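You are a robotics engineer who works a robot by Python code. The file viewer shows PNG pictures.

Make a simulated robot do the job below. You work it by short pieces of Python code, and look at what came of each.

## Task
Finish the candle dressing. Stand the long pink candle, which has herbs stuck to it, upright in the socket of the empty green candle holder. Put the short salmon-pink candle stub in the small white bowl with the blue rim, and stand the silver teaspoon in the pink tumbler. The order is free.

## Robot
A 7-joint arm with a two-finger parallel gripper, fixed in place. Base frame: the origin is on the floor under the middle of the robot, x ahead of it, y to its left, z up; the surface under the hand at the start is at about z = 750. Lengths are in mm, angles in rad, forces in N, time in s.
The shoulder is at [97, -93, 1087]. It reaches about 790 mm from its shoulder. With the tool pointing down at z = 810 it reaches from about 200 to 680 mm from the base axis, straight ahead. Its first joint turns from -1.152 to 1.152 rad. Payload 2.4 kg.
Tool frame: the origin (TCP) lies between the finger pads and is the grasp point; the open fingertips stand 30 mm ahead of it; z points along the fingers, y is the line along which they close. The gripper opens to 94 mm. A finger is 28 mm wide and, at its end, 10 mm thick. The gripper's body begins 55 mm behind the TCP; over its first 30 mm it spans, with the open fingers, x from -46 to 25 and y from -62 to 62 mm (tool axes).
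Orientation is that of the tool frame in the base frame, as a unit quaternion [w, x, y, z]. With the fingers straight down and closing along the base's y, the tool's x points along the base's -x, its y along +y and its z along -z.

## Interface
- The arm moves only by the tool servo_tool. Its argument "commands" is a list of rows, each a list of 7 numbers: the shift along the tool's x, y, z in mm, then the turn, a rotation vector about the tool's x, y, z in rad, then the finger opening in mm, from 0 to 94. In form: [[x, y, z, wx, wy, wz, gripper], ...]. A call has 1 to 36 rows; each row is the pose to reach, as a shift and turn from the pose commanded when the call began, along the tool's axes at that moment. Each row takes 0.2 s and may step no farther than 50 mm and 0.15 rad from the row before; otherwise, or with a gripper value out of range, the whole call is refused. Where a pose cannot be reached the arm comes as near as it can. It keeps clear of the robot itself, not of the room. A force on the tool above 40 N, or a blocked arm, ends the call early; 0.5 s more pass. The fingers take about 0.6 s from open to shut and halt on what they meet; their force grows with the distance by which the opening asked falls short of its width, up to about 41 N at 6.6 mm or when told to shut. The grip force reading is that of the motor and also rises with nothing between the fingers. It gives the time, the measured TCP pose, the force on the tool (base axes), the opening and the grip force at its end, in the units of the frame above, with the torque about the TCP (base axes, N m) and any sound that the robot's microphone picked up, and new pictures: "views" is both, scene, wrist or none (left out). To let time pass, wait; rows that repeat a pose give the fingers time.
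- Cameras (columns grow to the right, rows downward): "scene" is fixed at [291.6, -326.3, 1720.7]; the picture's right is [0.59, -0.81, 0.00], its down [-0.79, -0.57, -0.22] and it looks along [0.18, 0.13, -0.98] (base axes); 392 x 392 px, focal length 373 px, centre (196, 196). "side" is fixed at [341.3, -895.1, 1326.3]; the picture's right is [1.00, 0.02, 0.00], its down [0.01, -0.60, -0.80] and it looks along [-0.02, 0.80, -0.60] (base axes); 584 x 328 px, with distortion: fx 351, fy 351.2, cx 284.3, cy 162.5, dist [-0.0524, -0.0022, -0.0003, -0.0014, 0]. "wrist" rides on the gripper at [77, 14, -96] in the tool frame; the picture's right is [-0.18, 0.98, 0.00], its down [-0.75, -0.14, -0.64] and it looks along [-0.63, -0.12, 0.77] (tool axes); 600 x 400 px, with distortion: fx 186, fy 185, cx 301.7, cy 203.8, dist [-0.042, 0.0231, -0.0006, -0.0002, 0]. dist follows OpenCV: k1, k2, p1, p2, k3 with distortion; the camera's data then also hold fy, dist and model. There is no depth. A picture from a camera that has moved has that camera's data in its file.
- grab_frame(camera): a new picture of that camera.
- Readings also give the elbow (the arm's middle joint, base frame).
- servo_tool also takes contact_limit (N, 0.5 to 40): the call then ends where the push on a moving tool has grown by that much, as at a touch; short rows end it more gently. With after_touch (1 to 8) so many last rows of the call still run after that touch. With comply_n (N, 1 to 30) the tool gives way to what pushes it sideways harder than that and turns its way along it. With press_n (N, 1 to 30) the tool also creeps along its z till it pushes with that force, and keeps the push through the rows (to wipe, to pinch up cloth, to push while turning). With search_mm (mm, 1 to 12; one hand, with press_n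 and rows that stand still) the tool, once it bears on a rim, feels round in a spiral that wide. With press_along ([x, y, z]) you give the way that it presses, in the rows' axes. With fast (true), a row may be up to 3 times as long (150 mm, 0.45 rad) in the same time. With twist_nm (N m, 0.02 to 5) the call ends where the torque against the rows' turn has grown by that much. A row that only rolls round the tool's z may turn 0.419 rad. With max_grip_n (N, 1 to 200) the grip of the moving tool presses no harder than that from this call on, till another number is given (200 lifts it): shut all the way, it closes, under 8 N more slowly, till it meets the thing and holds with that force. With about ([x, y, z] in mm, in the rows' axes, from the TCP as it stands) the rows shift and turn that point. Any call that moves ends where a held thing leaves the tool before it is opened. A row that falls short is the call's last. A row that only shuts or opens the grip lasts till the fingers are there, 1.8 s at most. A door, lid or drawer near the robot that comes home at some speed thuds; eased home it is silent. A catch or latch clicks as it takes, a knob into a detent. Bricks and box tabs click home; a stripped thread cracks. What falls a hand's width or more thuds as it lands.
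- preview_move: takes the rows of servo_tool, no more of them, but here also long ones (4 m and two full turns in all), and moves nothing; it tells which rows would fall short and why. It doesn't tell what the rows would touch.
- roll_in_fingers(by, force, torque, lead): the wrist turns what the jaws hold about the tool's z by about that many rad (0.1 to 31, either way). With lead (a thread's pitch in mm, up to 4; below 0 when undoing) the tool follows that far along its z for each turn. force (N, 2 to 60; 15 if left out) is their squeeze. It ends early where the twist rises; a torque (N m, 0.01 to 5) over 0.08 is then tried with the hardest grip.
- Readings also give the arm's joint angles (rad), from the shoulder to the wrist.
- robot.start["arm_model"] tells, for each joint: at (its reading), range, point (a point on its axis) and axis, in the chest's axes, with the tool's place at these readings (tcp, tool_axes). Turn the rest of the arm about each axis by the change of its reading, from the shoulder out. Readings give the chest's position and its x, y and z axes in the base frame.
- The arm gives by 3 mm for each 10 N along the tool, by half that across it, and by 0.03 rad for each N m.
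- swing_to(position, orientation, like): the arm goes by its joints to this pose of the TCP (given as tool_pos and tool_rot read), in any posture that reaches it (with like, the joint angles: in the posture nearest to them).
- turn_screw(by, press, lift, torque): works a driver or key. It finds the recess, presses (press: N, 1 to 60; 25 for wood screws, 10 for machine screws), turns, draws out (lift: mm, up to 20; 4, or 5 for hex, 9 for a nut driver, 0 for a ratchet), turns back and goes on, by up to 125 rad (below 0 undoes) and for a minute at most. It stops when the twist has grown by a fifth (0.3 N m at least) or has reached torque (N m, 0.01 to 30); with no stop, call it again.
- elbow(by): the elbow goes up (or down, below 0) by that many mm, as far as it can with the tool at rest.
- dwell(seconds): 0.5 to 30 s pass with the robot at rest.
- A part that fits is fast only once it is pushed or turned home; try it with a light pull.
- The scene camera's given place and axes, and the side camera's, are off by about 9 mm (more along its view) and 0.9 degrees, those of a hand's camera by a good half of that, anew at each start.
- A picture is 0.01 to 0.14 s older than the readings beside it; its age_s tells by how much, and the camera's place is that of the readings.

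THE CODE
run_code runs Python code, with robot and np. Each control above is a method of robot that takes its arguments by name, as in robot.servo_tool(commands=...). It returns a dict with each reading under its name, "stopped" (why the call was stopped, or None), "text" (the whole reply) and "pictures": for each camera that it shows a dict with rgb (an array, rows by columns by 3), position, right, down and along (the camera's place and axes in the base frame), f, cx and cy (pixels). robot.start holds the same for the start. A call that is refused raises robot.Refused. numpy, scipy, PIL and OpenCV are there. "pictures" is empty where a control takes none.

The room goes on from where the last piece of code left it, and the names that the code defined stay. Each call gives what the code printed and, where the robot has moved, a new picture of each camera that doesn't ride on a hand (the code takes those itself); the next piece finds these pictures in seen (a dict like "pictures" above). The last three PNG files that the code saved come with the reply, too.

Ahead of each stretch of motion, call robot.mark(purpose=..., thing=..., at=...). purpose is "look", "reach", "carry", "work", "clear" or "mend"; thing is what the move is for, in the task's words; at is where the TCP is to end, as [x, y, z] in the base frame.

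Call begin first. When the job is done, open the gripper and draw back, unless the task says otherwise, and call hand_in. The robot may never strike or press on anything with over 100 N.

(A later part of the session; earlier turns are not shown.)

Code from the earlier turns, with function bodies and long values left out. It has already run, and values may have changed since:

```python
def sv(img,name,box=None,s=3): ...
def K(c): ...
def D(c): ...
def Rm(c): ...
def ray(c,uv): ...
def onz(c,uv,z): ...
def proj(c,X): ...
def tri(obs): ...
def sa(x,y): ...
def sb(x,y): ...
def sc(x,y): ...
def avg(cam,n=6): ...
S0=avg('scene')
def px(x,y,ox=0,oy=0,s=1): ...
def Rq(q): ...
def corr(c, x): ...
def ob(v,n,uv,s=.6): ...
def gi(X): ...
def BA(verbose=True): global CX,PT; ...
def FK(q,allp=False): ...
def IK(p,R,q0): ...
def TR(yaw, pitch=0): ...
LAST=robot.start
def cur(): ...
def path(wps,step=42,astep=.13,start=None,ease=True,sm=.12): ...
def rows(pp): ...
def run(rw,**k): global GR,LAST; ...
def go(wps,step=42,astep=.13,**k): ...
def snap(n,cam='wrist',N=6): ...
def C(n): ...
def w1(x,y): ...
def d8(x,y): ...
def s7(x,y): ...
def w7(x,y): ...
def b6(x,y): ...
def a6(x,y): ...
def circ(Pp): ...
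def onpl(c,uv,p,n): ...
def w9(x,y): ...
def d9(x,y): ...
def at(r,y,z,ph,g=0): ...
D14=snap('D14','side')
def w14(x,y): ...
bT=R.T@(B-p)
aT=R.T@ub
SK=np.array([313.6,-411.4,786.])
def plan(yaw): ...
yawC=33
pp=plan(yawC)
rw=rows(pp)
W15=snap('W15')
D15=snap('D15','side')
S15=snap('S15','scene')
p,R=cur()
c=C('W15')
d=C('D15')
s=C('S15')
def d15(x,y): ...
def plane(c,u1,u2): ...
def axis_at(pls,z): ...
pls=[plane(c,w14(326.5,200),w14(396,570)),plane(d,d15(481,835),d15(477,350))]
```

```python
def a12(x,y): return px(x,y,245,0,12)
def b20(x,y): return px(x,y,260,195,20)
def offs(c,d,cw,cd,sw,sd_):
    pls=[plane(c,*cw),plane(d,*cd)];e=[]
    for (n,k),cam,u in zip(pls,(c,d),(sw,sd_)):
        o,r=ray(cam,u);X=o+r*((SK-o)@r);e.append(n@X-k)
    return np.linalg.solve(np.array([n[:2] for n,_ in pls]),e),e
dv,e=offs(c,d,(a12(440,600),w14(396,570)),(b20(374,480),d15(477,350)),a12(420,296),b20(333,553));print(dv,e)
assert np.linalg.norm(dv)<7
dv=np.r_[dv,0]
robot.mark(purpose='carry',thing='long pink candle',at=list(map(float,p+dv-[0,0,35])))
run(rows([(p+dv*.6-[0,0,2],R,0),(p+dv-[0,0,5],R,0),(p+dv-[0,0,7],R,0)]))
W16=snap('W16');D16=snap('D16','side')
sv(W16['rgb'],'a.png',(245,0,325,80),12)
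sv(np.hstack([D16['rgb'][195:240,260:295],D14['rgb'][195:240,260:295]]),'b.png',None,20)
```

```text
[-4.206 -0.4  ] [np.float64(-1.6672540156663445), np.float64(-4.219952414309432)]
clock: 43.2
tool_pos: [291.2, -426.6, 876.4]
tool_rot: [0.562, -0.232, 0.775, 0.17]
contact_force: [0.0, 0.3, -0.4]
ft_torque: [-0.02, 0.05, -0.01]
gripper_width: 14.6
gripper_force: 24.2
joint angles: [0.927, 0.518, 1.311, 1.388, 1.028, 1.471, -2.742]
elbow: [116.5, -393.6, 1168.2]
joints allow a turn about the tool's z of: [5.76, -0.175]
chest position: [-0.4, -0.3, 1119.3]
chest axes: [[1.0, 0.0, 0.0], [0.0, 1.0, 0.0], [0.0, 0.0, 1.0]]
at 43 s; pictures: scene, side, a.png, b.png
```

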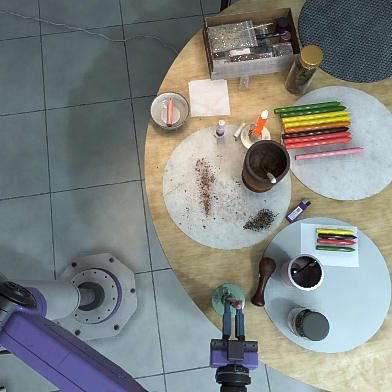

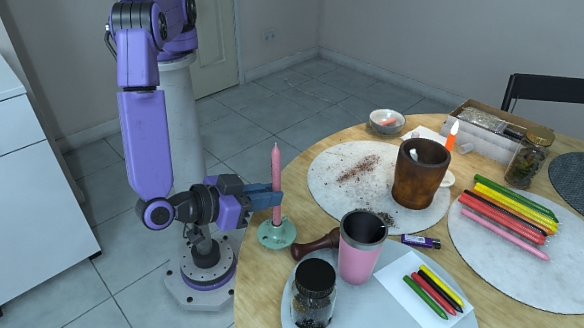

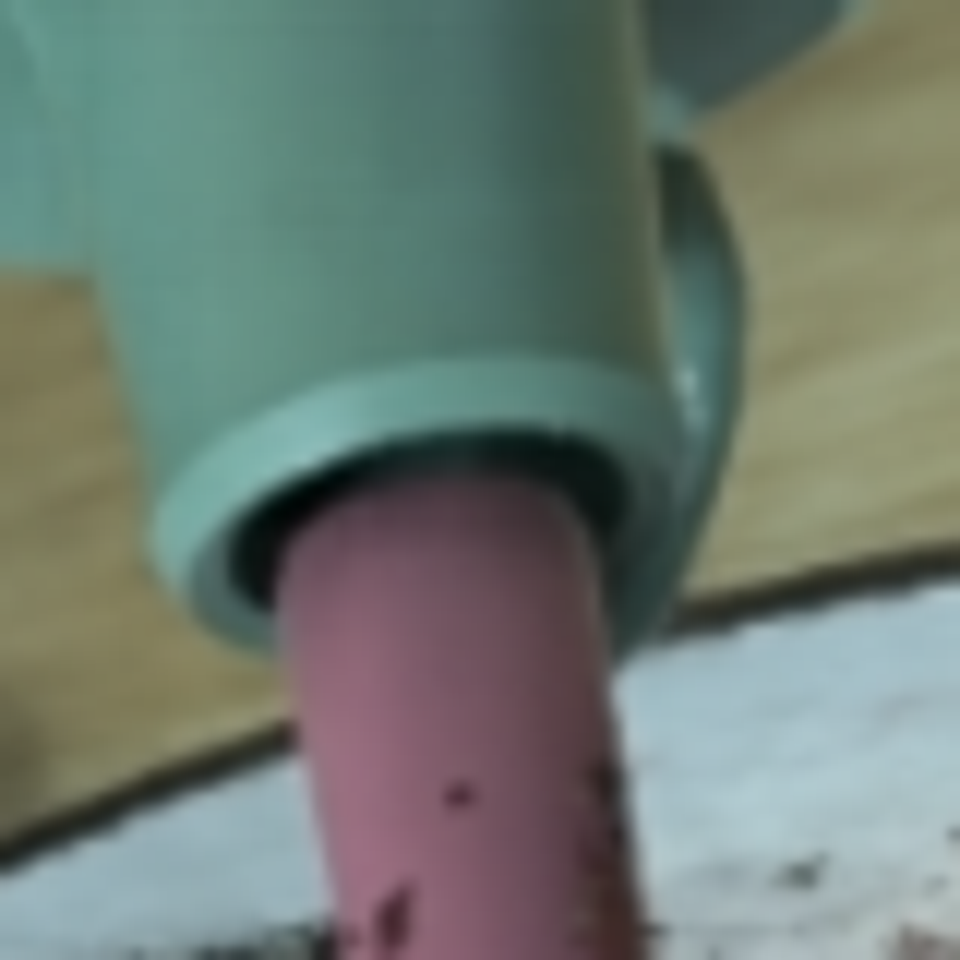

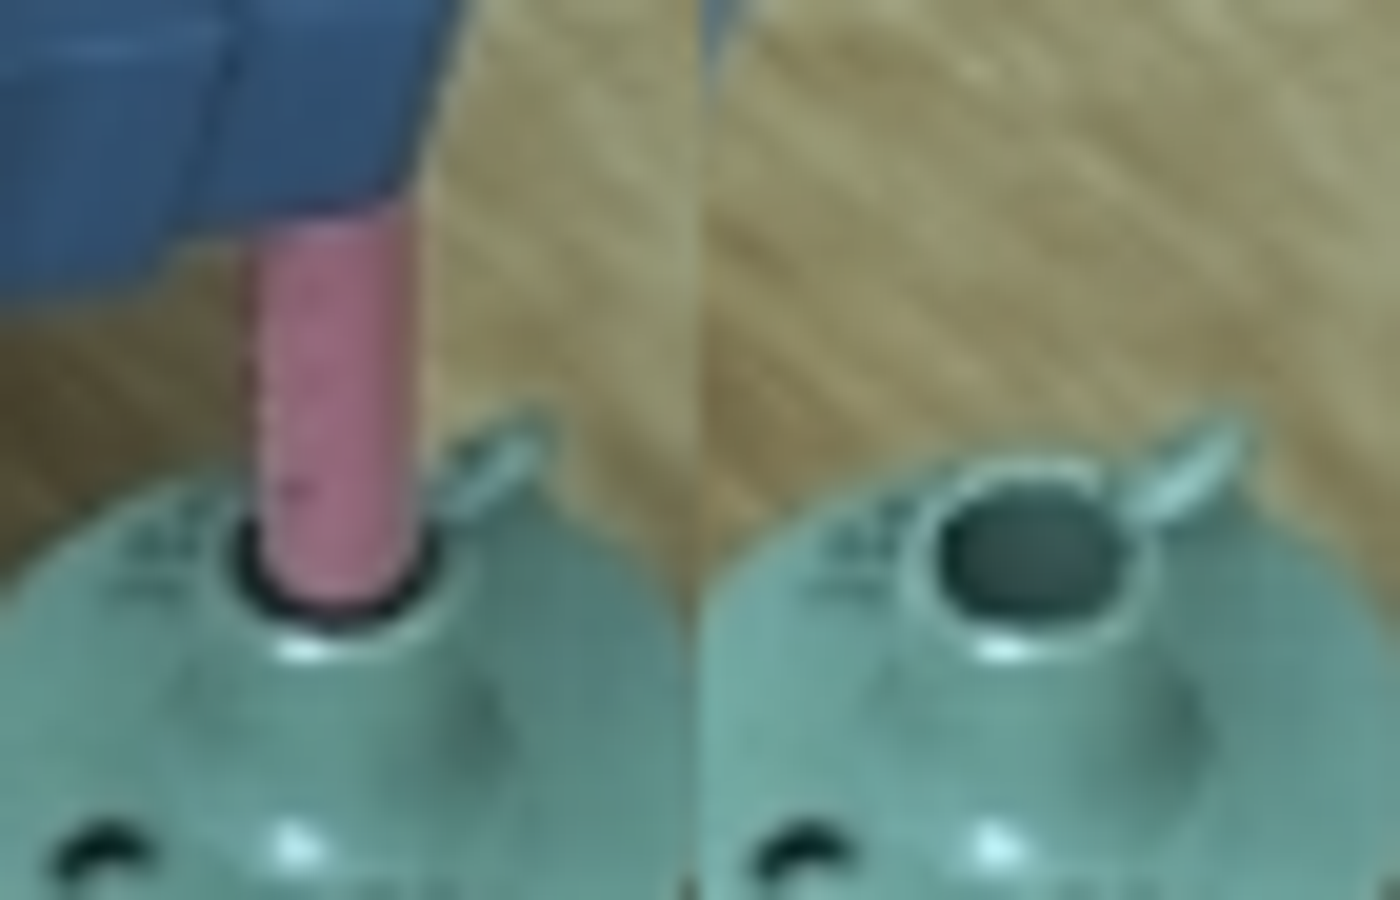

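```python
p,R=cur()
robot.mark(purpose='carry',thing='long pink candle',at=list(map(float,p-[0,0,27])))
zs=[3,7,11,14,17]+list(np.arange(19,37,1.7))
run(rows([(p+[-.2,-.3,-z],R,0) for z in zs]),contact_limit=4)
p2,R2=cur();print(p2-p,p2+R2@bT)
W17=snap('W17');D17=snap('D17','side')
sv(W17['rgb'],'a.png',(200,0,420,260),4)
sv(D17['rgb'],'b.png',(210,100,330,260),7)
```

```text
clock: 46.6
tool_pos: [290.5, -428.6, 848.1]
tool_rot: [0.562, -0.233, 0.775, 0.171]
contact_force: [-0.5, 0.3, 1.7]
ft_torque: [0.0, 0.0, 0.02]
gripper_width: 14.6
gripper_force: 24.9
joint angles: [0.885, 0.574, 1.41, 1.29, 1.016, 1.477, -2.745]
elbow: [118.3, -394.0, 1139.2]
joints allow a turn about the tool's z of: [5.76, -0.175]
chest position: [-0.4, -0.3, 1119.3]
chest axes: [[1.0, 0.0, 0.0], [0.0, 1.0, 0.0], [0.0, 0.0, 1.0]]
stopped in row 15: the force on the tool changed by as much as was asked; the commanded pose now lies on the row's line, as far along as the tool got
[ -0.7  -2.  -28.3] [ 312.476 -413.674  761.954]
at 47 s; pictures: scene, side, a.png, b.png
```

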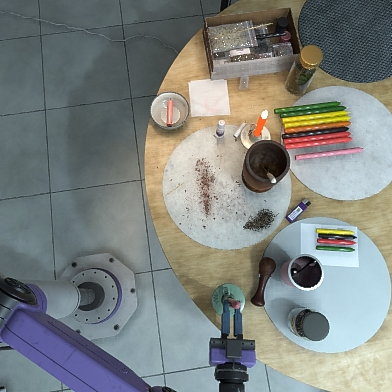

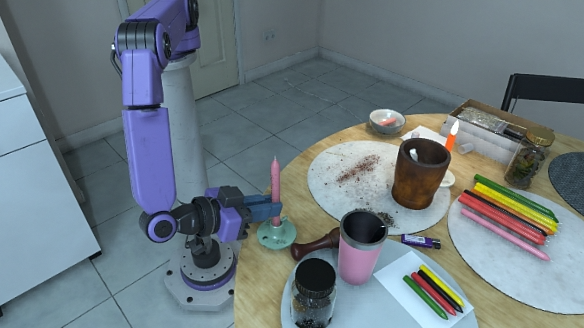

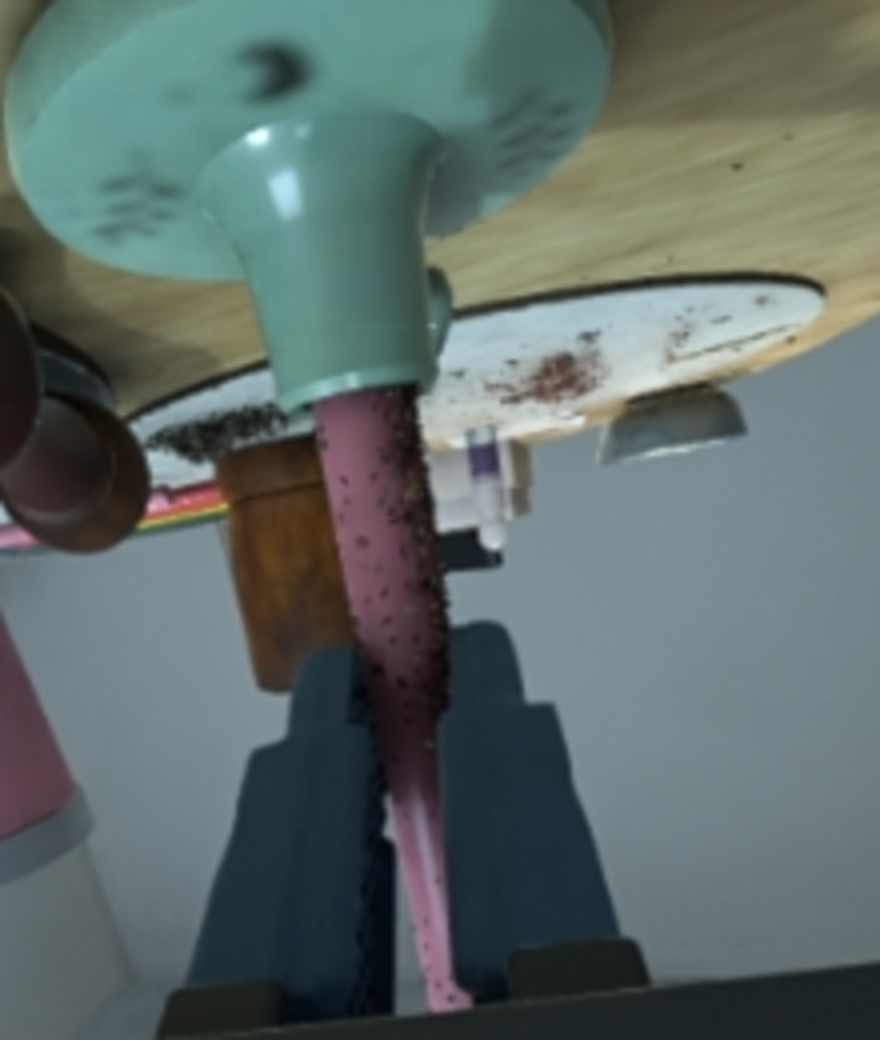

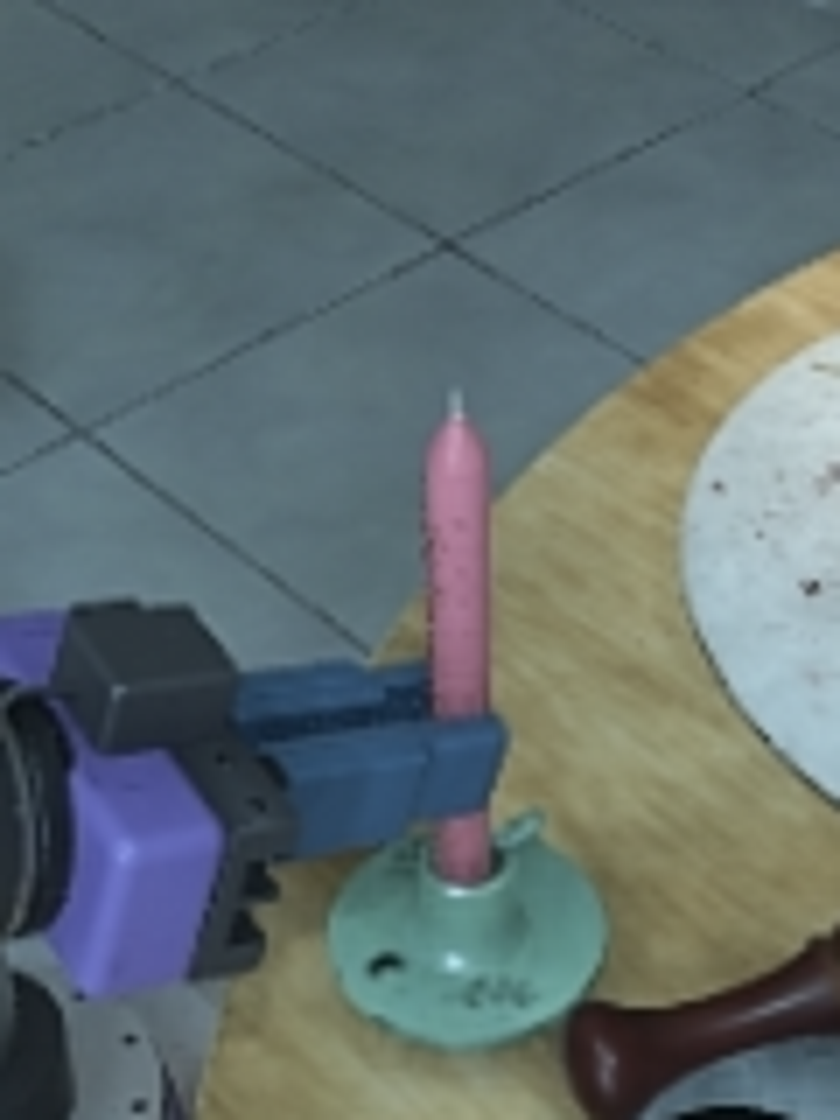

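```python
p,R=cur()
end=p-100*R[:,2]+[0,0,20]
pp=[(p,R,44)]+path([(p-30*R[:,2],R,56),(end,R,70)],step=30,start=(p,R,44))
rw=rows(pp);print(robot.preview_move(commands=rw)['text'])
robot.mark(purpose='clear',thing='long pink candle',at=list(map(float,end)))
run(rw)
W18=snap('W18');D18=snap('D18','side');S18=snap('S18','scene')
sv(W18['rgb'][::-1,::-1],'a.png',None,2)
sv(D18['rgb'],'b.png',(200,90,520,328),4)
sv(np.hstack([S0['rgb'][:370,130:],S18['rgb'][:370,130:]]),'c.png',None,3)
```

```text
every row is in reach
clock: 48.6
tool_pos: [212.2, -481.3, 896.5]
tool_rot: [0.563, -0.234, 0.774, 0.168]
contact_force: [0.1, 0.4, -0.2]
ft_torque: [-0.02, -0.01, -0.03]
gripper_width: 68.6
gripper_force: 0.0
joint angles: [0.949, 0.672, 1.361, 1.121, 0.881, 1.672, -2.625]
elbow: [64.5, -400.9, 1153.8]
joints allow a turn about the tool's z of: [5.585, -0.349]
chest position: [-0.4, -0.3, 1119.3]
chest axes: [[1.0, 0.0, 0.0], [0.0, 1.0, 0.0], [0.0, 0.0, 1.0]]
at 49 s; pictures: scene, side, a.png, b.png, c.png
```

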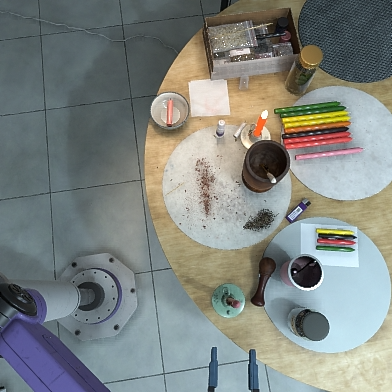

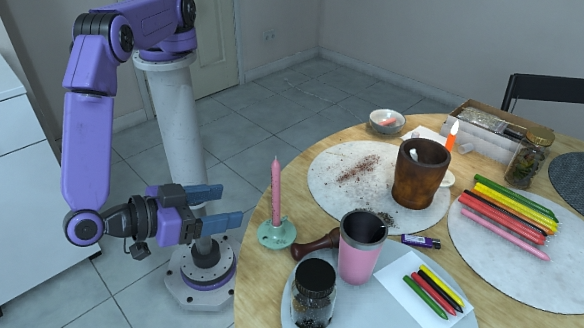

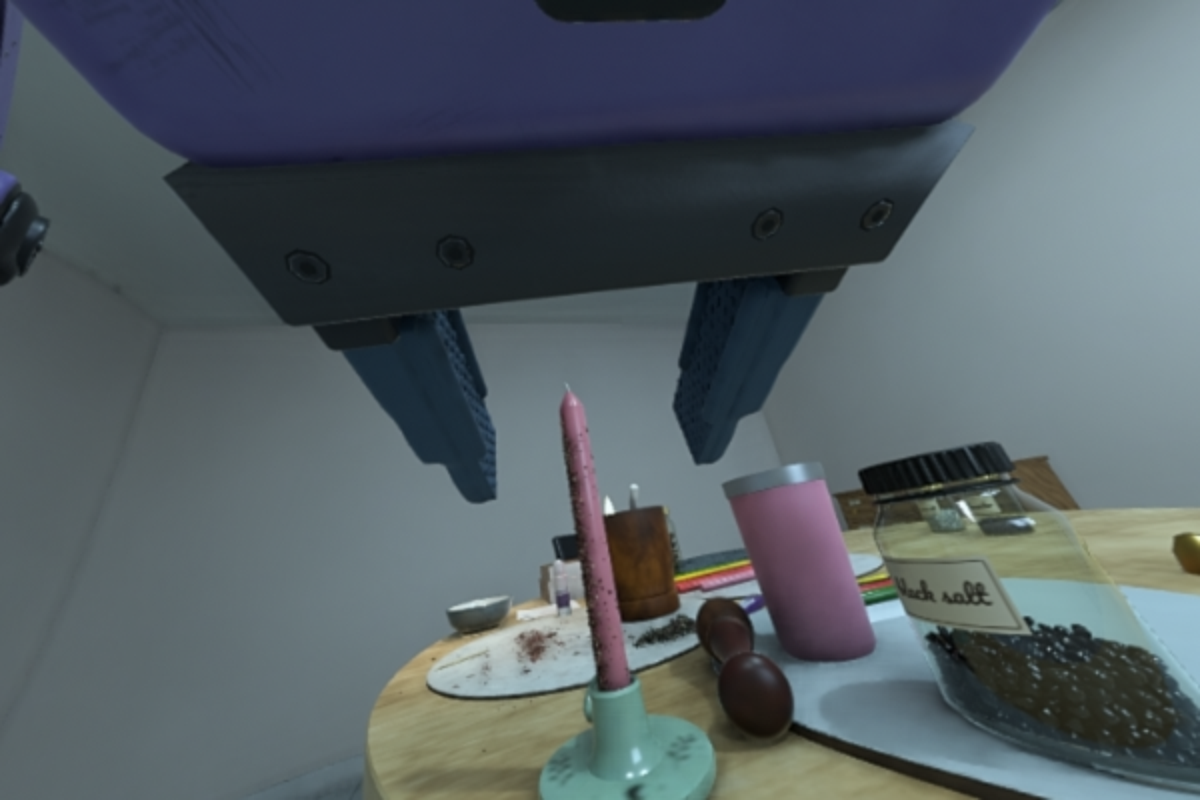

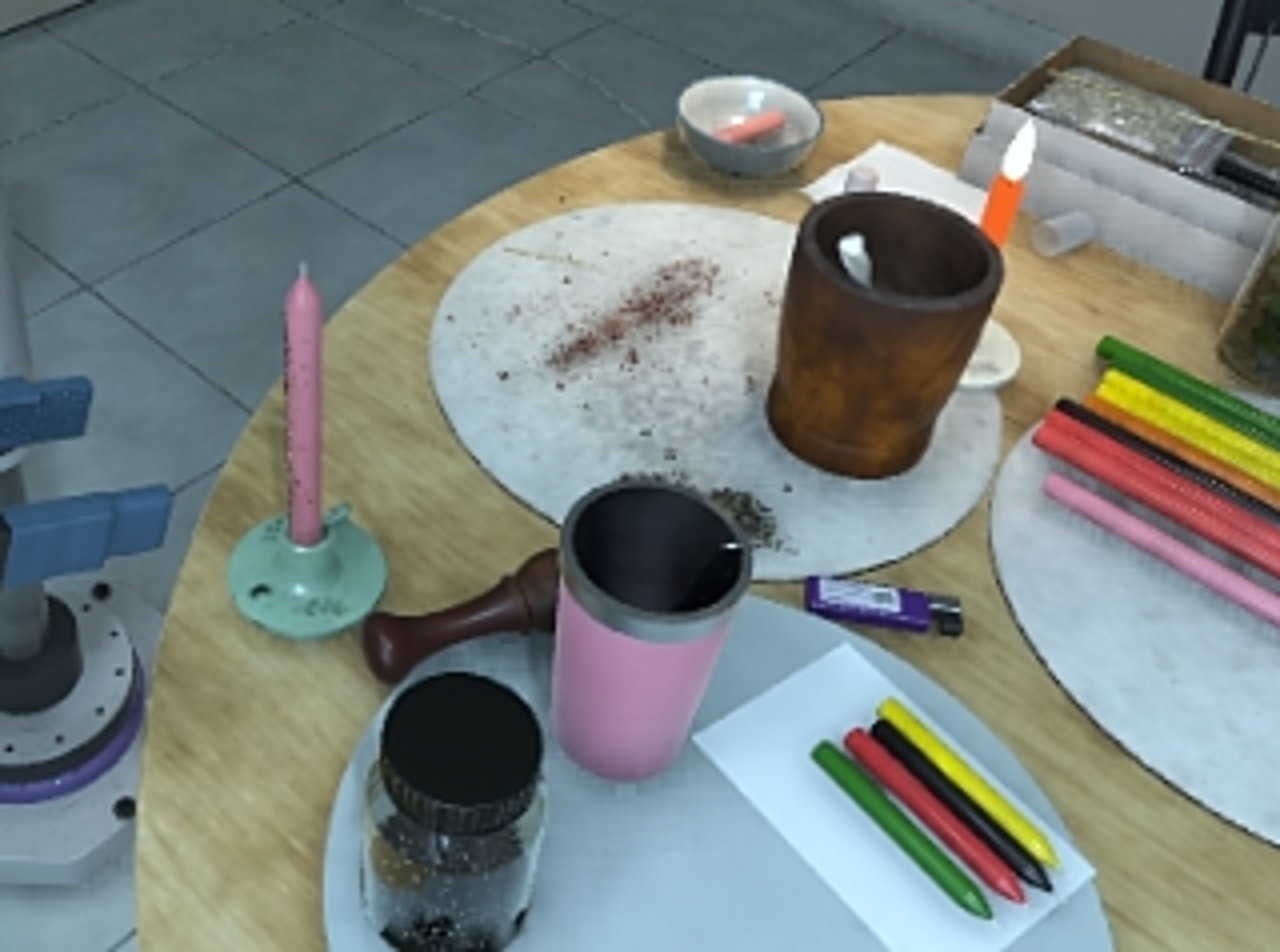

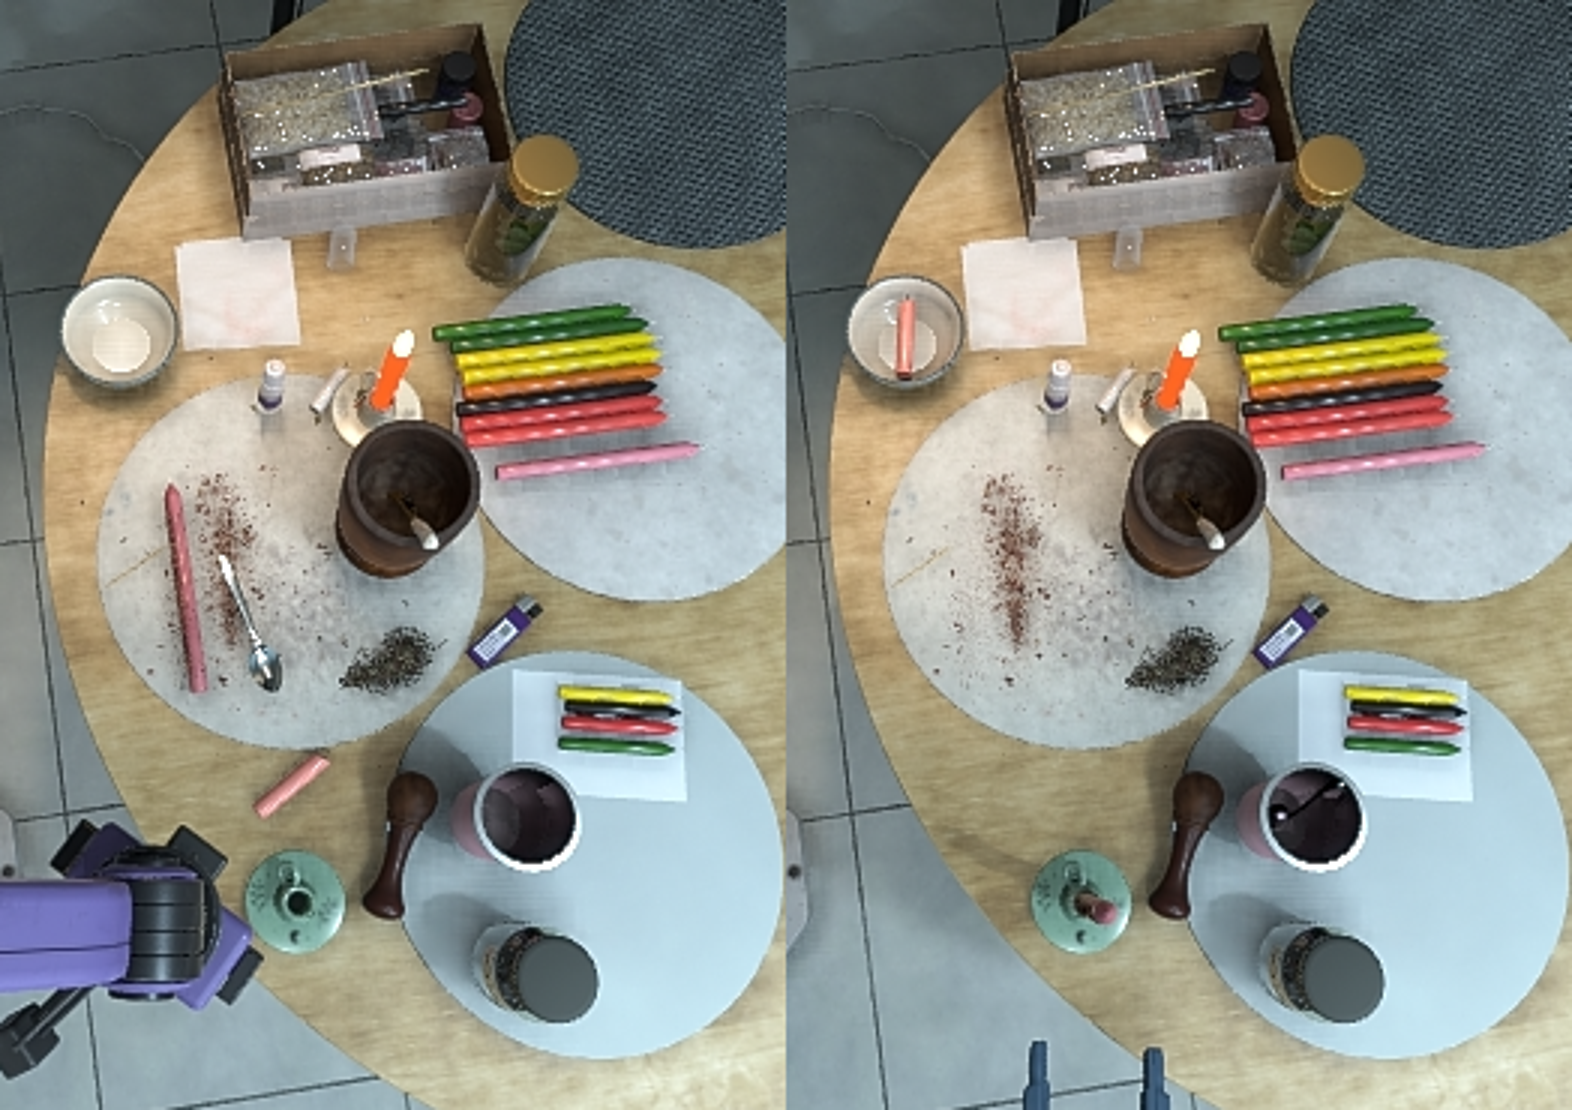

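```python
c=C('W18');d=C('D18')
def wf(x,y): return np.array([599.5-x/2,399.5-y/2])
pls=[plane(c,wf(613,680),wf(568,392)),plane(d,px(305,535,200,90,4),px(303,278,200,90,4))]
a,b=axis_at(pls,790),axis_at(pls,950);print(a,b,np.degrees(np.arctan(np.linalg.norm(b-a)/160)))
print(tri([(c,wf(568,392)),(d,px(303,278,200,90,4))]))
D19=snap('D19','side');print(np.abs(D19['rgb'][150:250,255:300].astype(int)-D18['rgb'][150:250,255:300]).max())
```

```text
[ 312.666 -411.274] [ 312.775 -411.907] 0.22989597820986357
(array([ 312.189, -413.206,  949.98 ]), [array([-0.7, -0.5]), array([-0.4, -0.5])])
2
at 49 s; pictures: none, as the robot has not moved
```

Request:
hand_in()

```text
Handed in.
```

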